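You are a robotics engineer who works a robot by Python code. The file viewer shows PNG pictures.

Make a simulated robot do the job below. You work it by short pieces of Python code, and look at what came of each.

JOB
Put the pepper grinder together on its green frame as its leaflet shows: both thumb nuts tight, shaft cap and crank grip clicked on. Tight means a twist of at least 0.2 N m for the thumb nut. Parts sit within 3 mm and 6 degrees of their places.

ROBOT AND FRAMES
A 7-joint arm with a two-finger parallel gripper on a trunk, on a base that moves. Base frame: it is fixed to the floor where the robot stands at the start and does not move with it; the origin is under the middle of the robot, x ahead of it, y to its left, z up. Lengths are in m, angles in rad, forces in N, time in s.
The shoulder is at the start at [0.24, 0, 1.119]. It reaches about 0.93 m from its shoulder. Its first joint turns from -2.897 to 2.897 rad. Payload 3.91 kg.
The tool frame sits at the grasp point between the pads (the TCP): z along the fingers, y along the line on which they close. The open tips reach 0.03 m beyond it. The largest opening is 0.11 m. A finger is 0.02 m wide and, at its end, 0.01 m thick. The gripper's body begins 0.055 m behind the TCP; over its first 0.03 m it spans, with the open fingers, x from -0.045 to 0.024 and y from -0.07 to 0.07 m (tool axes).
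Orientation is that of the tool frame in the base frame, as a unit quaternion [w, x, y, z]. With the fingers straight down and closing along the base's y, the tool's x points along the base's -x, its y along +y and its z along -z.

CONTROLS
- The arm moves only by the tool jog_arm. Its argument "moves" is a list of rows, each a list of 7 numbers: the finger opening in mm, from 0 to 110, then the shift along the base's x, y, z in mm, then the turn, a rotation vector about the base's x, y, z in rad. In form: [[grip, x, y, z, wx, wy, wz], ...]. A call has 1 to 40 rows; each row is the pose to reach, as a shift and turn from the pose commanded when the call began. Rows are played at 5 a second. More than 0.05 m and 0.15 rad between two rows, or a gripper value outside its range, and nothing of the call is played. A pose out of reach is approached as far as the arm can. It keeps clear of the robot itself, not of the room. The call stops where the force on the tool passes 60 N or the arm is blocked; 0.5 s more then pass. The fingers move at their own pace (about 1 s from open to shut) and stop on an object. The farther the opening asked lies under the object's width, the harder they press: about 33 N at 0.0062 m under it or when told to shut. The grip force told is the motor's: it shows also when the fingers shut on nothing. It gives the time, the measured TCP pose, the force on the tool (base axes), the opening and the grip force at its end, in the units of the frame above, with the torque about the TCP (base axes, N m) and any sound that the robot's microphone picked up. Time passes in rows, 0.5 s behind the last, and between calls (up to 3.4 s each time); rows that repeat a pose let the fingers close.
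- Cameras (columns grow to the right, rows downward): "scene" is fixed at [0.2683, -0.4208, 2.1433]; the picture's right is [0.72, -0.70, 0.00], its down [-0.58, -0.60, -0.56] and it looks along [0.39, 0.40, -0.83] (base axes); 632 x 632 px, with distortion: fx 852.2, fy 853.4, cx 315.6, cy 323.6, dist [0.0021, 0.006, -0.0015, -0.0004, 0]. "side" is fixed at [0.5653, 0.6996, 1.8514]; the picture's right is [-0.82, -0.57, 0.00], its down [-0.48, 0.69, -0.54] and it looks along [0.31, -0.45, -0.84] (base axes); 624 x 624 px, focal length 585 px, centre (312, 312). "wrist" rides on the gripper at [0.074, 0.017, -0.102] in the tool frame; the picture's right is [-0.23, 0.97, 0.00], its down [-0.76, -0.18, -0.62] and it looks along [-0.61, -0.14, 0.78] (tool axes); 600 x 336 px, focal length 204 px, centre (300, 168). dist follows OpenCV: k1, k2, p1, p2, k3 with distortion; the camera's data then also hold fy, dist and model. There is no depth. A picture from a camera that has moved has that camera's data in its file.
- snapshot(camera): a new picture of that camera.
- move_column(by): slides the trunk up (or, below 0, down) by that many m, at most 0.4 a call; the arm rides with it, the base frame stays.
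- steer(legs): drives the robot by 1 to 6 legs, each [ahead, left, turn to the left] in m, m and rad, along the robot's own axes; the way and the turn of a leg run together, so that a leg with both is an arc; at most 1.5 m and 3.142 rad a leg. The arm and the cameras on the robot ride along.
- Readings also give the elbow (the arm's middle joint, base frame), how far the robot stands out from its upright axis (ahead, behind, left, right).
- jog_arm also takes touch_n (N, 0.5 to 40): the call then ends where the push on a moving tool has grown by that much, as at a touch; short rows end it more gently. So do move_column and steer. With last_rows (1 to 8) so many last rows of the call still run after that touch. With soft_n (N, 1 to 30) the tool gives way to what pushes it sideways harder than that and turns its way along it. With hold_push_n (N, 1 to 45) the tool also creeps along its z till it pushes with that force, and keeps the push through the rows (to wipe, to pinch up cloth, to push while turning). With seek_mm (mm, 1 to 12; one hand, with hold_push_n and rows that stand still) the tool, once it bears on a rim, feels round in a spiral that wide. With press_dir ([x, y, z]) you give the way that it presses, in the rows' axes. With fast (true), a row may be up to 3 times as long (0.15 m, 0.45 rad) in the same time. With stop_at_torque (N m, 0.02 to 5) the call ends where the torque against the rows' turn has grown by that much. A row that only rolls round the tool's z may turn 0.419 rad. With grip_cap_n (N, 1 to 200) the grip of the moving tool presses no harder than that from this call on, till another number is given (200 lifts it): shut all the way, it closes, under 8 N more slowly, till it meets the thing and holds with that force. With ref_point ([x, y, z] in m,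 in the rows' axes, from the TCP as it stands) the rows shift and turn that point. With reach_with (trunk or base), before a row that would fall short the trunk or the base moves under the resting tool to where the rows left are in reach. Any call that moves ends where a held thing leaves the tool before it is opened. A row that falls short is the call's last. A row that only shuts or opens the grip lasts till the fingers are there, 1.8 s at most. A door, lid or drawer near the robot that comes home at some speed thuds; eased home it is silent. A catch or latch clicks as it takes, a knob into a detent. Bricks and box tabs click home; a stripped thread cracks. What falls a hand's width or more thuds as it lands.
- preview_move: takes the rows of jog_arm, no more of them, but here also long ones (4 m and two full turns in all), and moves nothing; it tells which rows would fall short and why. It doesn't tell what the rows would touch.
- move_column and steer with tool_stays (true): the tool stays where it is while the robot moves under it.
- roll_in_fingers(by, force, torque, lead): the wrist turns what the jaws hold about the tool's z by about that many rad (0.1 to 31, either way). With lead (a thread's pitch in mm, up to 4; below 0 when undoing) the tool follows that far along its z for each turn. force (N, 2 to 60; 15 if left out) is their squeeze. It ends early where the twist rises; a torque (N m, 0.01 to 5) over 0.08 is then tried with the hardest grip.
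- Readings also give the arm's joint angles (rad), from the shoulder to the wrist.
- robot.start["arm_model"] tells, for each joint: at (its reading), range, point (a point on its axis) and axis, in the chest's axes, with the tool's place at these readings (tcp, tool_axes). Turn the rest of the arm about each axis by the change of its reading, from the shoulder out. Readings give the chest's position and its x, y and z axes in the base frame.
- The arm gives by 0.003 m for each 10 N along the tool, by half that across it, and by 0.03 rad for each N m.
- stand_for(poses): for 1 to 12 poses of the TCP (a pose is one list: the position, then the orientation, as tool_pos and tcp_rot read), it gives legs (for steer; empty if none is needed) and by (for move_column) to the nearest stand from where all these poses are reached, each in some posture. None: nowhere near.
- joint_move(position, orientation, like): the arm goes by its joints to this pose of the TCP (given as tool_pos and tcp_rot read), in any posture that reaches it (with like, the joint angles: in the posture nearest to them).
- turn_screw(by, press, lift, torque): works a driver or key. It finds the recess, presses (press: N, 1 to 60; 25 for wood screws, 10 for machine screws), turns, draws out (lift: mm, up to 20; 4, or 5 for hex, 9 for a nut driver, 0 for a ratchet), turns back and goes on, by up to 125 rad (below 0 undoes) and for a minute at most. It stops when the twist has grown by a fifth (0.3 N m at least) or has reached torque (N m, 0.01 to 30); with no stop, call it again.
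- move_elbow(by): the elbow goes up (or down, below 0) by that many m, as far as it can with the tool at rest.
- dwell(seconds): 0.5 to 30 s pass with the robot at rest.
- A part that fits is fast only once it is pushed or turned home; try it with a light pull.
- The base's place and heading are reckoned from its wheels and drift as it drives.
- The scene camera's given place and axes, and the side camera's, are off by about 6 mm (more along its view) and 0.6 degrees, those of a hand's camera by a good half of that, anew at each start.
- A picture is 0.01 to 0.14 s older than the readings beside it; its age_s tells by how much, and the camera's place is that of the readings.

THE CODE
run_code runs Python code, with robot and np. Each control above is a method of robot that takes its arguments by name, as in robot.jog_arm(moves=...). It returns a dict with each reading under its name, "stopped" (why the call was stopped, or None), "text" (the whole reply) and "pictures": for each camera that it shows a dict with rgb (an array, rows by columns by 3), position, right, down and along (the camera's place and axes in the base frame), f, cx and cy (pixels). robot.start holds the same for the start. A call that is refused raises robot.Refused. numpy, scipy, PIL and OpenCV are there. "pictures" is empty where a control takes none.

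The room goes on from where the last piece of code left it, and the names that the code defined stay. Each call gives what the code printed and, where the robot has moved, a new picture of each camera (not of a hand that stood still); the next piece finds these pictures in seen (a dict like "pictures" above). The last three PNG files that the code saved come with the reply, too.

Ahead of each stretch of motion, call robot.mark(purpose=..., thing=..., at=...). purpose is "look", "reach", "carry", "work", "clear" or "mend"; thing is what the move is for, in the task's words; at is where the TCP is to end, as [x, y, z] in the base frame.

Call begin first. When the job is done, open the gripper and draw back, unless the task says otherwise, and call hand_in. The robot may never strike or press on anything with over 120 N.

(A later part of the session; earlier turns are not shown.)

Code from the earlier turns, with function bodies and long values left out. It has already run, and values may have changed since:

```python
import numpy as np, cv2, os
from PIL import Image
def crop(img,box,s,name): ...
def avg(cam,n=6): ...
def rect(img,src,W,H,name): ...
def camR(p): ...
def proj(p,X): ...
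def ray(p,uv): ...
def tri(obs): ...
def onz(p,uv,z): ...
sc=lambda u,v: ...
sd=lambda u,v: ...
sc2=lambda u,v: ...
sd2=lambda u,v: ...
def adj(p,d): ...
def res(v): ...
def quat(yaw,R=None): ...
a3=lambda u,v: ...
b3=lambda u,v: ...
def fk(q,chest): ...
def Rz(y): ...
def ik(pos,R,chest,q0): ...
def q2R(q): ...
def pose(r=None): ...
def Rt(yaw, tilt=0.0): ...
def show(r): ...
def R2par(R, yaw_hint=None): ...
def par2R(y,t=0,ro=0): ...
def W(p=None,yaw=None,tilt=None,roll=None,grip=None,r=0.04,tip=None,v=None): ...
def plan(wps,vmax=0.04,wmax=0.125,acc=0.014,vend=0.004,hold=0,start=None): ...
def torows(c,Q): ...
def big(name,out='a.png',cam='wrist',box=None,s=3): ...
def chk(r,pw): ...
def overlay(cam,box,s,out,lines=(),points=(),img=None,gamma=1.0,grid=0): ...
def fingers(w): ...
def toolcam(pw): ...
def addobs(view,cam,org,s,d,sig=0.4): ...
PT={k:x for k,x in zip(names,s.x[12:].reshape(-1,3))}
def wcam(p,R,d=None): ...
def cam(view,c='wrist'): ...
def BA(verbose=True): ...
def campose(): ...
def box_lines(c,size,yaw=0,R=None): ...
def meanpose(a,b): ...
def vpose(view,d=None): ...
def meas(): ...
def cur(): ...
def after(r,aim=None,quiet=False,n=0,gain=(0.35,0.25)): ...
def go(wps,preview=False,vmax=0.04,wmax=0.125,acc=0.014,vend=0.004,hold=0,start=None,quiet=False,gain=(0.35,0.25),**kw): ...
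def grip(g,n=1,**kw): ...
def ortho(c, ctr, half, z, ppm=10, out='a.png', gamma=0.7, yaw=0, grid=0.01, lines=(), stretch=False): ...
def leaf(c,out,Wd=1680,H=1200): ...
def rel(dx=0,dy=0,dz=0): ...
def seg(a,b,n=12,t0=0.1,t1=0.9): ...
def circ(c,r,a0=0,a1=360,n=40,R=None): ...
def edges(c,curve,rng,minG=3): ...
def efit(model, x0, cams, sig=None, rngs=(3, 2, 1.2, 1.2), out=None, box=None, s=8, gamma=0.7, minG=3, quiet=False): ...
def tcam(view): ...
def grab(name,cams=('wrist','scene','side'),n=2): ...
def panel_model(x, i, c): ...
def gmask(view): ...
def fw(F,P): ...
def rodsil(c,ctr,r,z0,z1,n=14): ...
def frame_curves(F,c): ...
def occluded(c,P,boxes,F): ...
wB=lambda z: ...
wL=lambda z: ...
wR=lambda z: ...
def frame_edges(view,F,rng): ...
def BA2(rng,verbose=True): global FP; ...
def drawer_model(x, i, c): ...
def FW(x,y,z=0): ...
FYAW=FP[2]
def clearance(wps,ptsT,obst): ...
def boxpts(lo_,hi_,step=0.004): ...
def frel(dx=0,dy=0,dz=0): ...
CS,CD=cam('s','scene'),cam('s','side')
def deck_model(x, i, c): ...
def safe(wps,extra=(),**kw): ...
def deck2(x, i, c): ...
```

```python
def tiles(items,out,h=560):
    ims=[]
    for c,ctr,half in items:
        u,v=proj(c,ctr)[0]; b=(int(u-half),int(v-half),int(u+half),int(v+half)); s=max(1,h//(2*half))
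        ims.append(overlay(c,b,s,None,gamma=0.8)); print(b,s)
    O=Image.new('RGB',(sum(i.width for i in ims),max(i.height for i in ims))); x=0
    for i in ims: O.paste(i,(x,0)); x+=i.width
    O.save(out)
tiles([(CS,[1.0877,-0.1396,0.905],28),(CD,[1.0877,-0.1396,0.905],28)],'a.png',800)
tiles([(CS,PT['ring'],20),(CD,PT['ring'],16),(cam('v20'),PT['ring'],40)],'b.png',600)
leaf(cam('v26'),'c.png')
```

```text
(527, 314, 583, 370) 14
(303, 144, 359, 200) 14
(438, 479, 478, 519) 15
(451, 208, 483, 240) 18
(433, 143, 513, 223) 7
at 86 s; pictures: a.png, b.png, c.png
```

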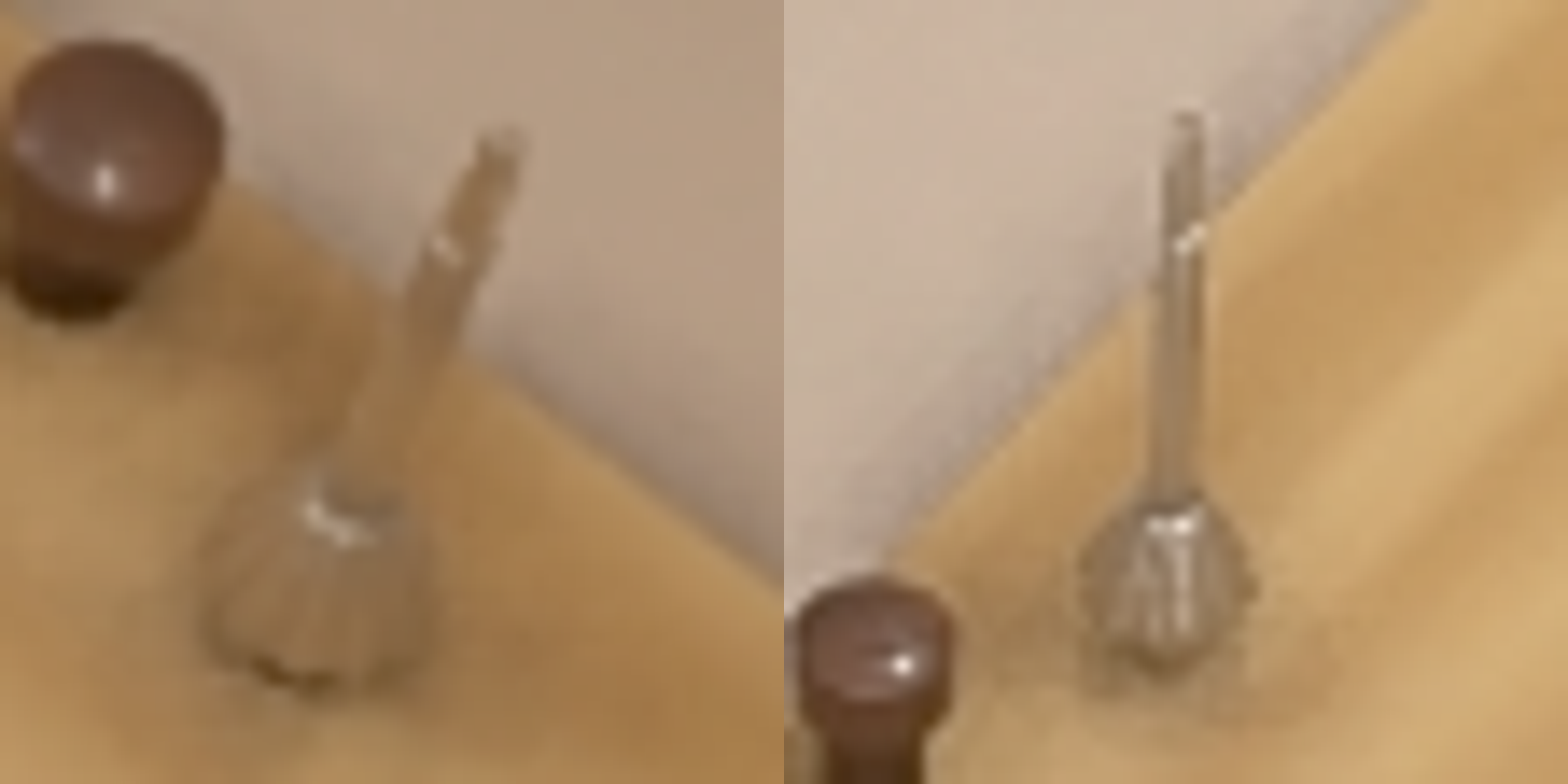

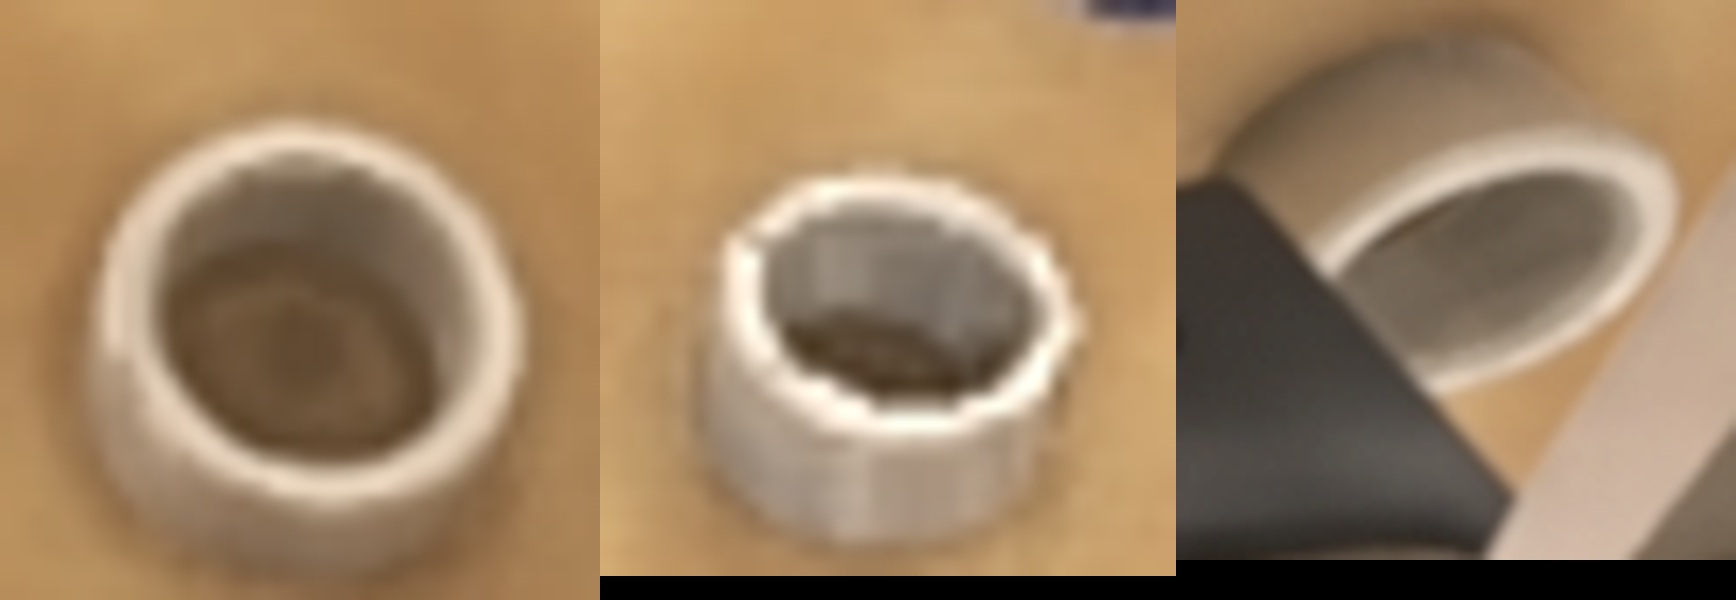

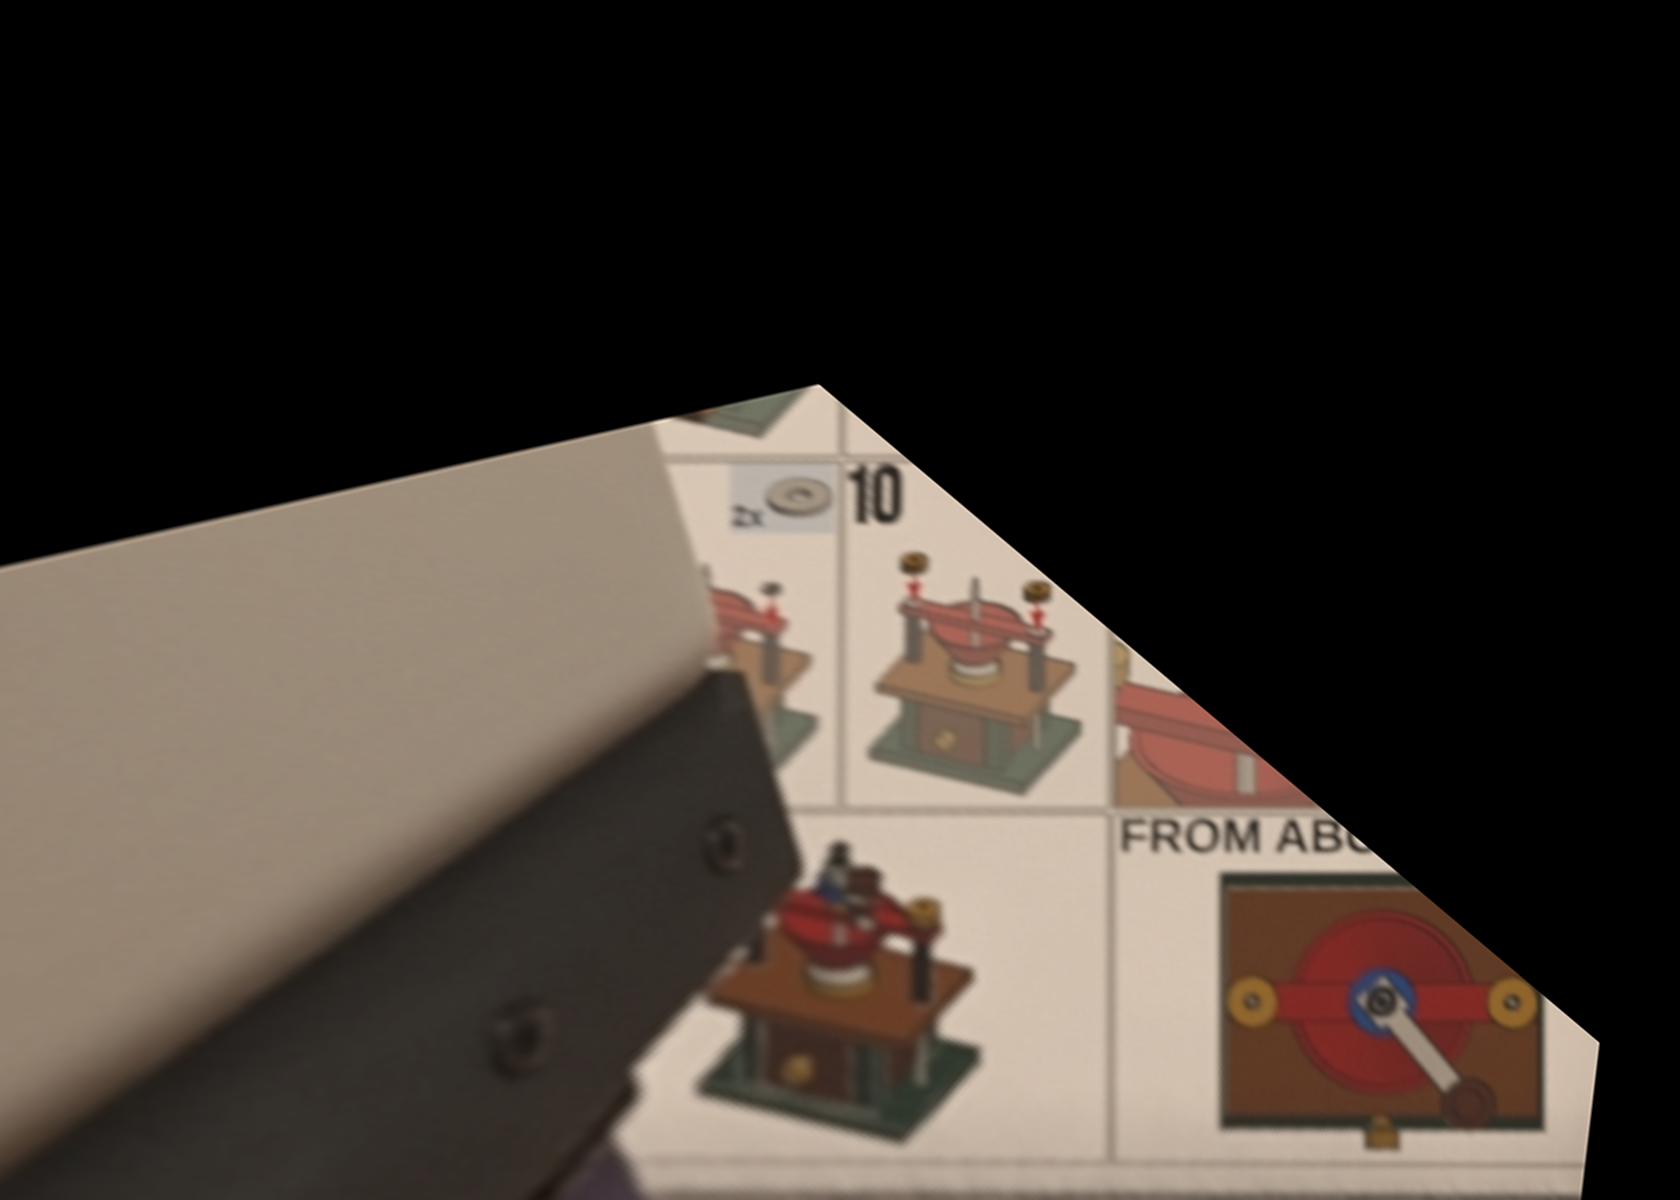

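```python
robot.mark(purpose='clear',thing='deck',at=[0.8565,0.4587,1.06])
grip(62)
robot.mark(purpose='reach',thing='shaft',at=[1.0877,-0.1396,0.945])
c=cur()
wps=[W([c[0],c[1],1.075],r=0.03),W([0.96,0.15,1.08],r=0.15,grip=40),W([1.0877,-0.1396,1.06],yaw=90,tilt=0,roll=0,grip=30,r=0.04),W([1.0877,-0.1396,1.0],v=0.025)]
safe(wps,vmax=0.045)
v=grab('v27',n=4)
overlay(cam('v27'),(250,60,350,160),12,'a.png',[[[1.0877,-0.1396,0.849],[1.0877,-0.1396,0.9617]]],gamma=0.9)
```

```text
t 86.4 stop None | tcp [0.8564 0.4591 0.9561] tip [0.8564 0.4591 0.9261] yaw 88.70 z [ 0.  0. -1.] 
   F [0.0, 0.0, -1.3] T [0.01, -0.01, -0.02] w 0.0623 gf 0.0 q [-1.684, 1.662, 1.524, 1.862, 1.47, 1.592, 1.412]
    ['mean force: [0.19, 0.2, -0.48]', "joints allow a turn about the tool's z of: [1.571, -4.363]"]
    meas [ 0.8569  0.4588  0.9556 88.6505  0.0341 -0.03  ] err mm [ 0.21  0.08 -0.31] deg [0.   0.01 0.01] rd-m [-0.5  0.3  0.5] 0 rows
t 91.2 stop None | tcp [ 1.0882 -0.1402  1.0001] tip [ 1.0883 -0.1401  0.9701] yaw 90.08 z [ 0.0028  0.0028 -1.    ] 
   F [0.2, 0.4, 0.8] T [0.01, 0.01, 0.0] w 0.031 gf 0.1 q [-0.119, 1.785, 1.658, 1.094, 1.342, 1.593, 0.602]
    ["joints allow a turn about the tool's z of: [2.269, -3.665]"]
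    meas [ 1.0882 -0.1403  0.9999 90.0007 -0.1297  0.1493] err mm [ 0.52 -0.73 -0.07] deg [ 0.   -0.13  0.15] rd-m [-0.   0.1  0.2] 21 rows
at 91 s; pictures: scene, wrist, side, a.png
```

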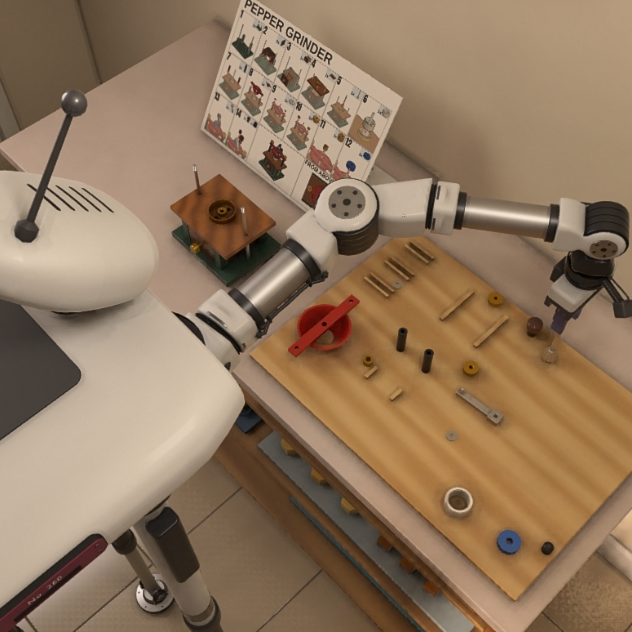

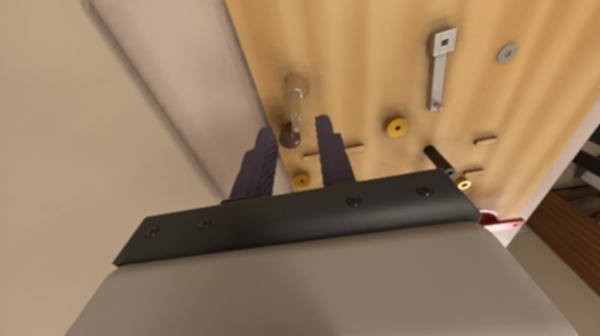

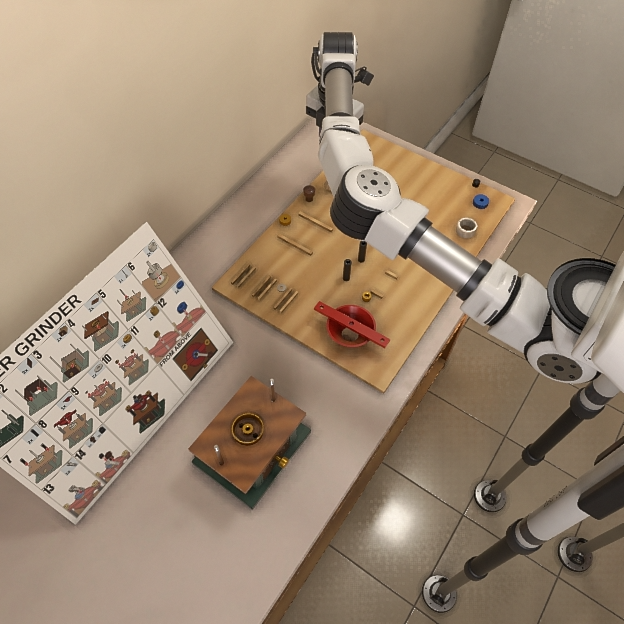

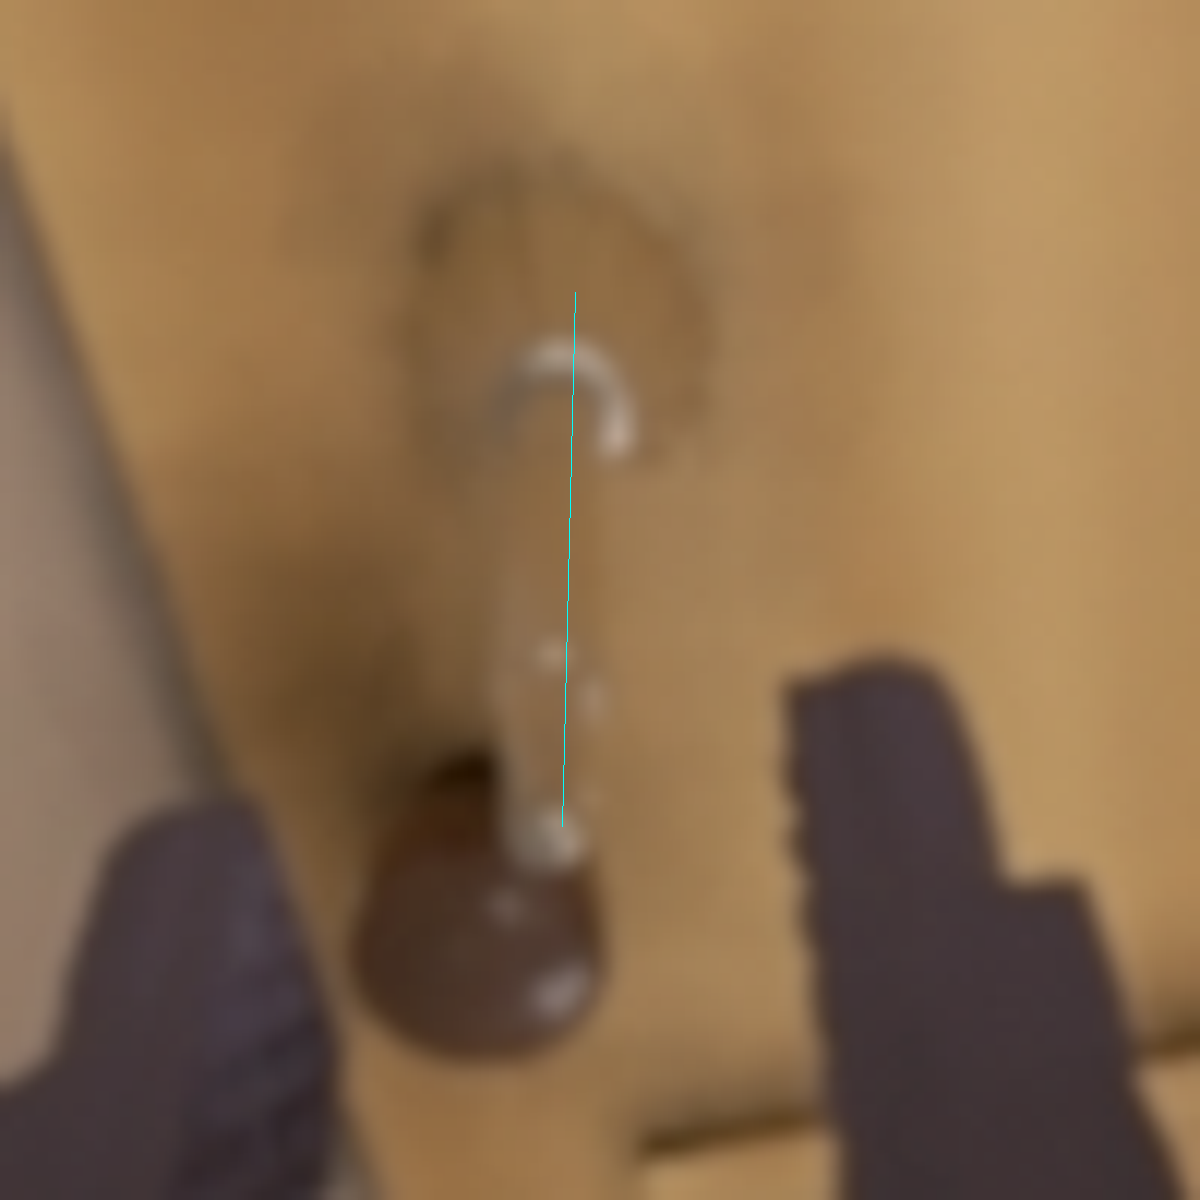

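```python
c27=cam('v27')
A=lambda u,v:(527+u/14,314+v/14);B=lambda u,v:(303+u/14,144+v/14);Wp=lambda u,v:(250+u/12,60+v/12)
for n,a,b,w in [('top',(503,138),(404,120),(545,838)),('shoulder',(458,238),(400,236),(552,705)),('conetop',(352,505),(388,508),(562,412)),('conebase',(315,595),(385,598),(562,322))]:
    print(n,tri([(CS,A(*a)),(CD,B(*b))]),tri([(CS,A(*a)),(CD,B(*b)),(c27,Wp(*w))]))
for n,w,z in [('top',(545,838),0.9625),('conetop',(562,412),0.880)]: print(n,onz(c27,Wp(*w),z))
g=c27['rgb'].astype(float); d=g[...,2]-0.45*g[...,0]
d=np.clip((d-np.percentile(d[60:150,270:320],1))/40,0,1)*255
overlay(c27,(270,60,320,150),12,'a.png',img=np.dstack([d]*3).astype(np.uint8))
ortho(c27,PT['crankhole']+[0,0.035,0],(0.025,0.06),0.860,10,'b.png')
```

```text
top (array([ 1.0884, -0.1394,  0.9619]), [0.4, 0.4]) (array([ 1.0886, -0.1393,  0.9618]), [0.6, 0.3, 0.4])
shoulder (array([ 1.0884, -0.1389,  0.9389]), [0.2, 0.2]) (array([ 1.0885, -0.1385,  0.9393]), [0.5, 0.6, 0.9])
conetop (array([ 1.0887, -0.1397,  0.8788]), [0.1, 0.1]) (array([ 1.0886, -0.1392,  0.8794]), [0.7, 0.3, 0.9])
conebase (array([ 1.0886, -0.14  ,  0.8579]), [0.0, 0.0]) (array([ 1.0887, -0.1399,  0.858 ]), [0.1, 0.1, 0.3])
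top [ 1.0889 -0.1395  0.9625]
conetop [ 1.089  -0.1385  0.88  ]
at 91 s; pictures: a.png, b.png
```

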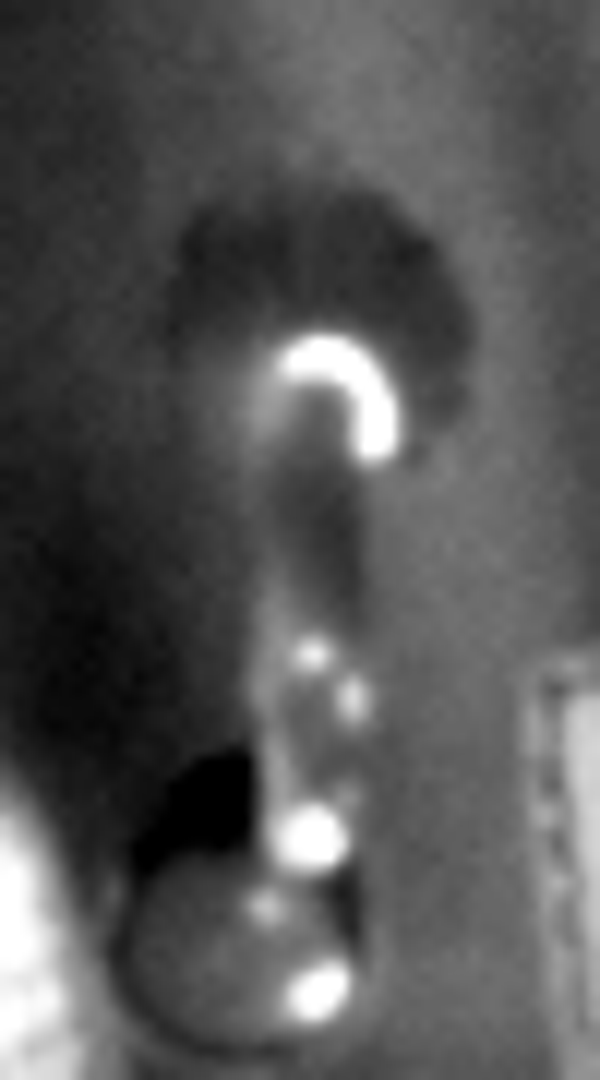

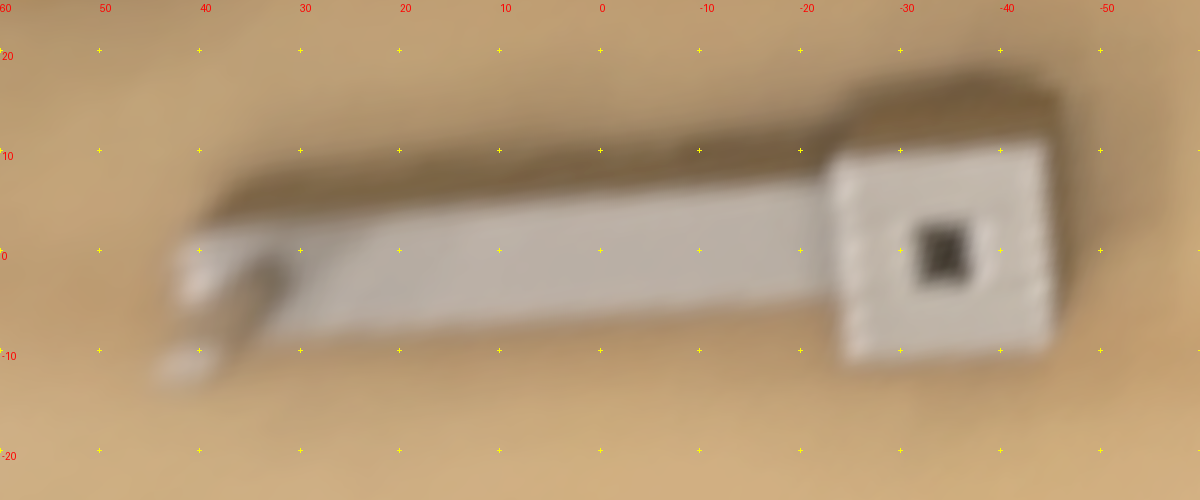

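```python
c=cur(); m=vpose('v27')[0]; dlt=np.array([1.0888,-0.1393])-m[:2]
go([W([c[0]+dlt[0],c[1]+dlt[1],0.945],tilt=0,roll=0,grip=26)],vmax=0.02)
v=grab('v28',n=6)
c28=cam('v28')
overlay(c28,(260,70,340,190),10,'a.png',gamma=0.8)
ortho(c28,[1.0888,-0.1393],0.012,0.939,40,'b.png',grid=0.002,stretch=99.8,gamma=1)
```

```text
t 92.5 stop None | tcp [ 1.0875 -0.1368  0.9448] tip [ 1.0875 -0.1367  0.9148] yaw 90.08 z [-0.      0.0028 -1.    ] 
   F [-0.2, -0.3, 0.6] T [0.01, -0.01, 0.03] w 0.0262 gf 0.0 q [-0.134, 1.716, 1.702, 1.134, 1.388, 1.517, 0.583]
    ["joints allow a turn about the tool's z of: [2.269, -3.665]"]
    meas [ 1.0872 -0.1379  0.9447 89.982  -0.1274  0.004 ] err mm [-1.23  0.94 -0.29] deg [-0.02 -0.13  0.  ] rd-m [0.3 1.1 0.1] 4 rows
at 92 s; pictures: scene, wrist, side, a.png, b.png
```

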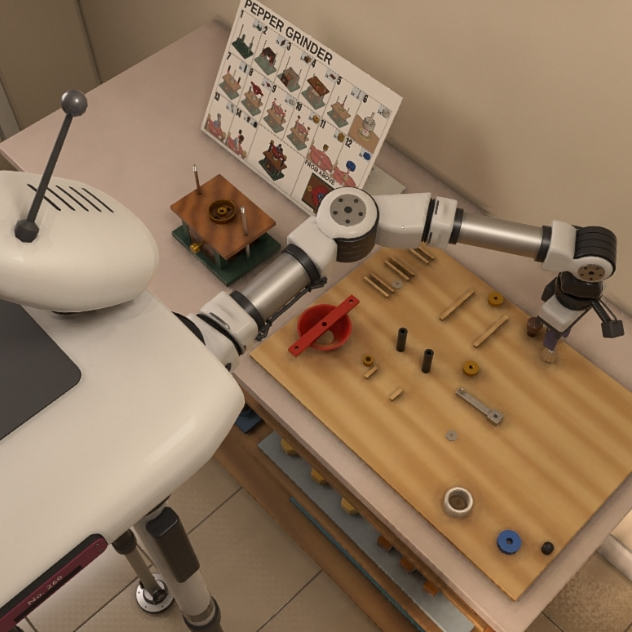

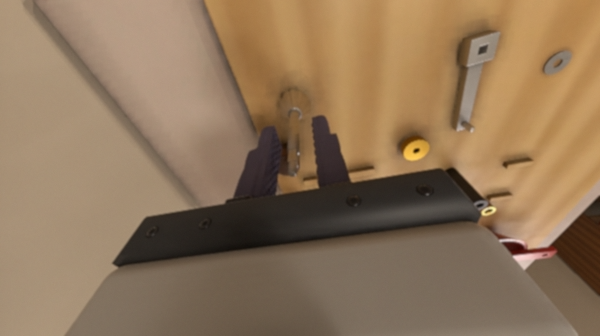

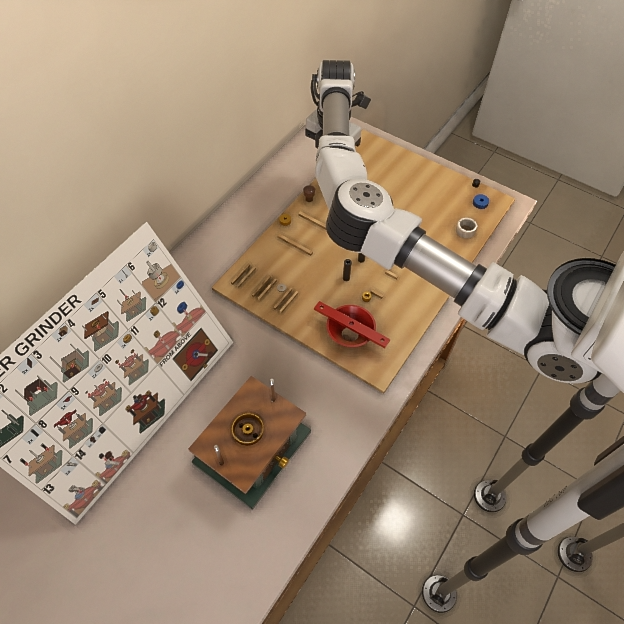

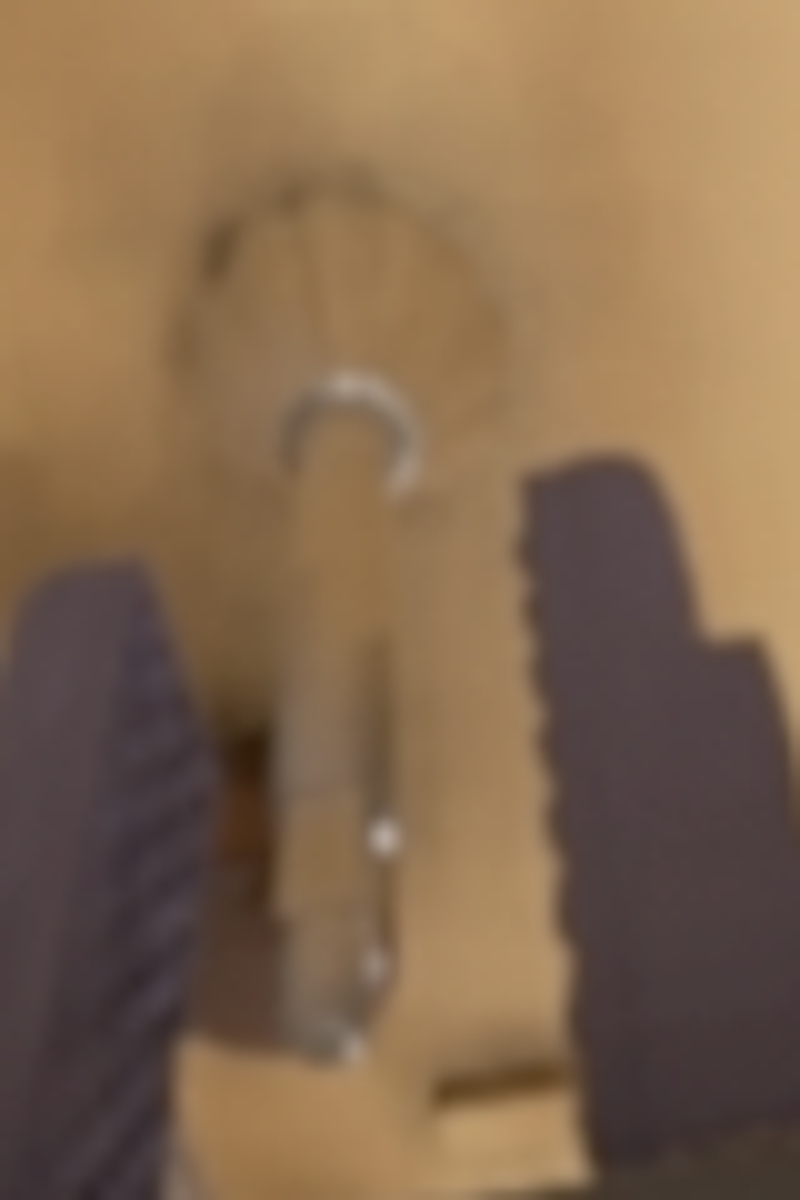

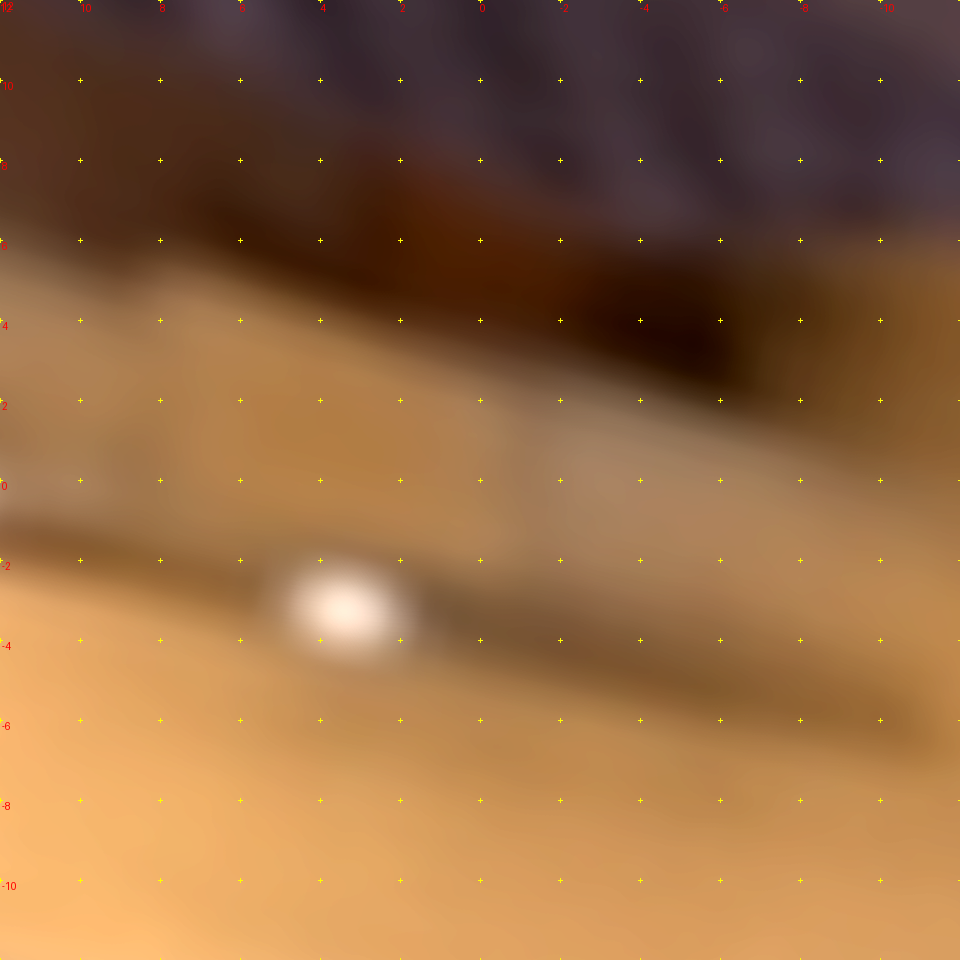

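```python
g=c28['rgb'].astype(float); d=g[...,2]-0.55*g[...,0]
d=np.clip((d+18)/35,0,1)*255
def sq(ctr,s,z0,z1,h):
    return box_lines([ctr[0],ctr[1],(z0+z1)/2],[s,s,z1-z0],h)
sc_=onz(c28,(260+350/10,70+440/10),0.879); print(sc_, vpose('v28')[0])
I1=overlay(c28,(275,130,315,185),18,None,img=np.dstack([d]*3).astype(np.uint8))
lum=np.clip((g.mean(2)-60)/70,0,1)*255
I2=overlay(c28,(275,130,315,185),18,None,sq(sc_,0.0056,0.9415,0.9525,0)+[circ(np.r_[sc_[:2],0.9415],0.004),circ(np.r_[sc_[:2],0.962],0.0025)],img=np.dstack([lum]*3).astype(np.uint8))
Image.fromarray(np.hstack([np.array(I1),np.array(I2)])).save('a.png')
```

```text
[ 1.0885 -0.1376  0.879 ] [ 1.0872 -0.1379  0.9447]
at 92 s; pictures: a.png
```

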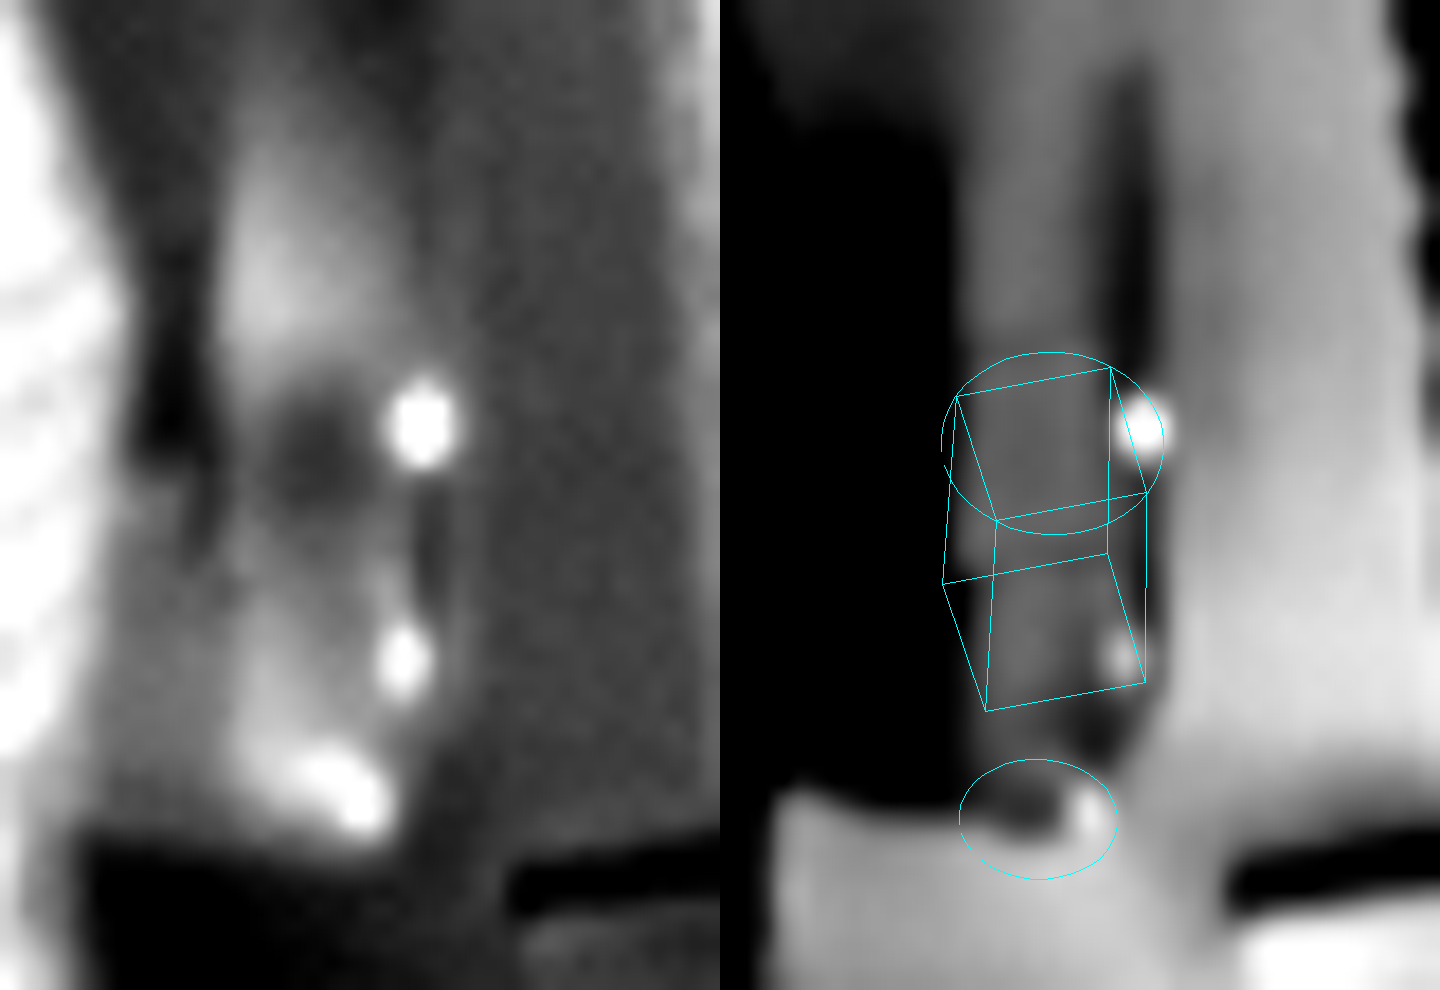

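```python
go([W(rel(0.9,0.2,0),grip=14)],vmax=0.005,quiet=True)
grip(0)
v=grab('v29',n=4)
c=cur(); tgt=FW(0,0,1.035)
robot.mark(purpose='carry',thing='shaft',at=[tgt[0],tgt[1],1.019])
wps=[W([c[0],c[1],1.03],r=0.05,v=0.03),W([0.97,0.15,1.10],r=0.15,yaw=110),W([tgt[0]+0.01,tgt[1]-0.02,1.13],yaw=133,r=0.03),W([tgt[0],tgt[1],1.09],r=0.02,v=0.025),W(tgt,v=0.02)]
OB={'rodR':([0.852,0.387,0.85],[0.858,0.393,1.001]),'rodL':([0.854,0.523,0.85],[0.860,0.529,1.001]),'deck':([0.795,0.375,0.85],[0.917,0.541,0.934]),'hopper':([0.755,0.12,0.85],[0.92,0.21,0.891]),'spacers':([0.91,-0.013,0.85],[0.926,0.063,0.907]),'grip':([1.096,-0.1,0.85],[1.125,-0.07,0.885])}
clearance(wps,boxpts([-0.015,-0.015,0.0],[0.015,0.015,0.096]),OB)
go(wps,preview=True)
```

```text
t 94.0 stop None | tcp [ 1.0887 -0.1377  0.946 ] tip [ 1.0887 -0.1376  0.916 ] yaw 90.08 z [-0.      0.0028 -1.    ] 
   F [0.1, 0.4, -0.1] T [0.02, 0.0, 0.03] w 0.0072 gf 33.0 q [-0.131, 1.716, 1.7, 1.126, 1.386, 1.518, 0.588]
    ['mean force: [0.09, 0.28, -0.01]', "joints allow a turn about the tool's z of: [2.269, -3.665]"]
    meas [ 1.089  -0.1379  0.9457 90.002  -0.1592 -0.0012] err mm [0.04 0.3  0.44] deg [ 0.01 -0.1  -0.  ] rd-m [-0.3  0.2  0.3] 0 rows
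{'rodR': np.float64(28.1), 'rodL': np.float64(43.4), 'deck': np.float64(5.0), 'hopper': np.float64(112.0), 'spacers': np.float64(98.1), 'grip': np.float64(22.9)}
24 rows every row is in reach
at 94 s; pictures: scene, wrist, side
```

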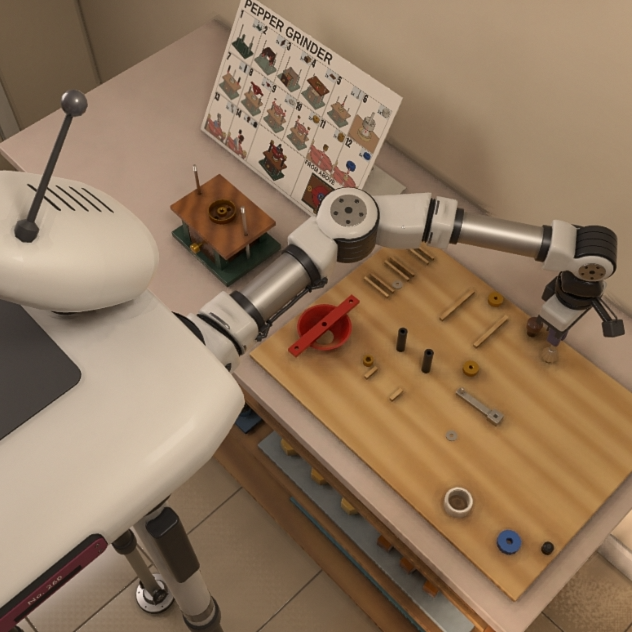

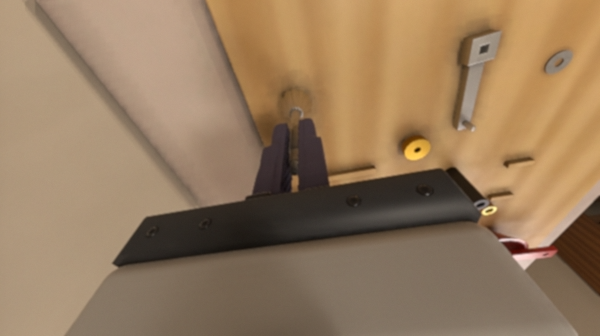

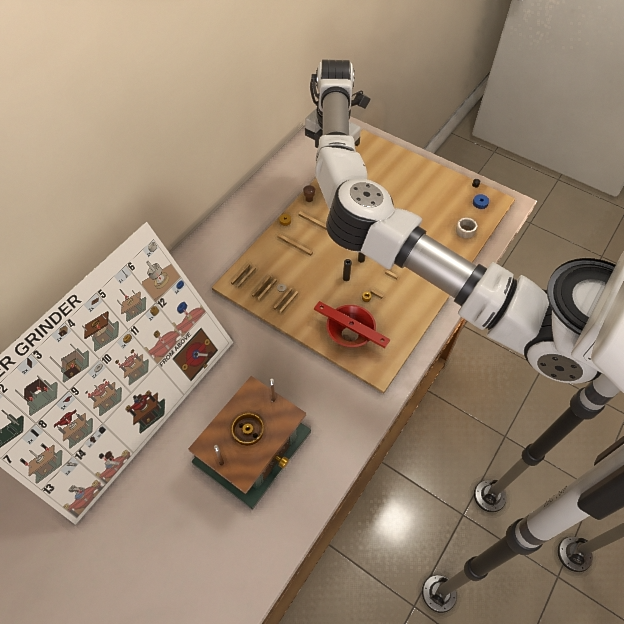

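```python
go(wps)
v=grab('v30',n=4); c30=cam('v30')
overlay(c30,(240,50,360,150),11,'a.png',[circ(FW(0,0,0.934),0.024),circ(FW(0,0,0.9225),0.026)],gamma=0.8)
tiles([(cam('v30','scene'),FW(0,0,0.95),22),(cam('v30','side'),FW(0,0,0.95),24)],'b.png',800)
```

```text
t 99.2 stop None | tcp [0.8563 0.4569 1.0338] tip [0.8563 0.4569 1.0038] yaw 133.12 z [ 0. -0. -1.] 
   F [0.0, -1.0, -0.4] T [0.0, 0.04, -0.03] w 0.0072 gf 33.3 q [-1.679, 1.766, 1.403, 1.819, 1.34, 1.682, 0.648]
    ["joints allow a turn about the tool's z of: [2.269, -2.094]"]
    meas [  0.8563   0.4567   1.0337 133.1803  -0.0095   0.0437] err mm [ 0.31 -1.64 -1.27] deg [0.18 0.08 0.04] rd-m [0.  0.2 0.1] 24 rows
(199, 182, 243, 226) 18
(223, 400, 271, 448) 16
at 99 s; pictures: scene, wrist, side, a.png, b.png
```

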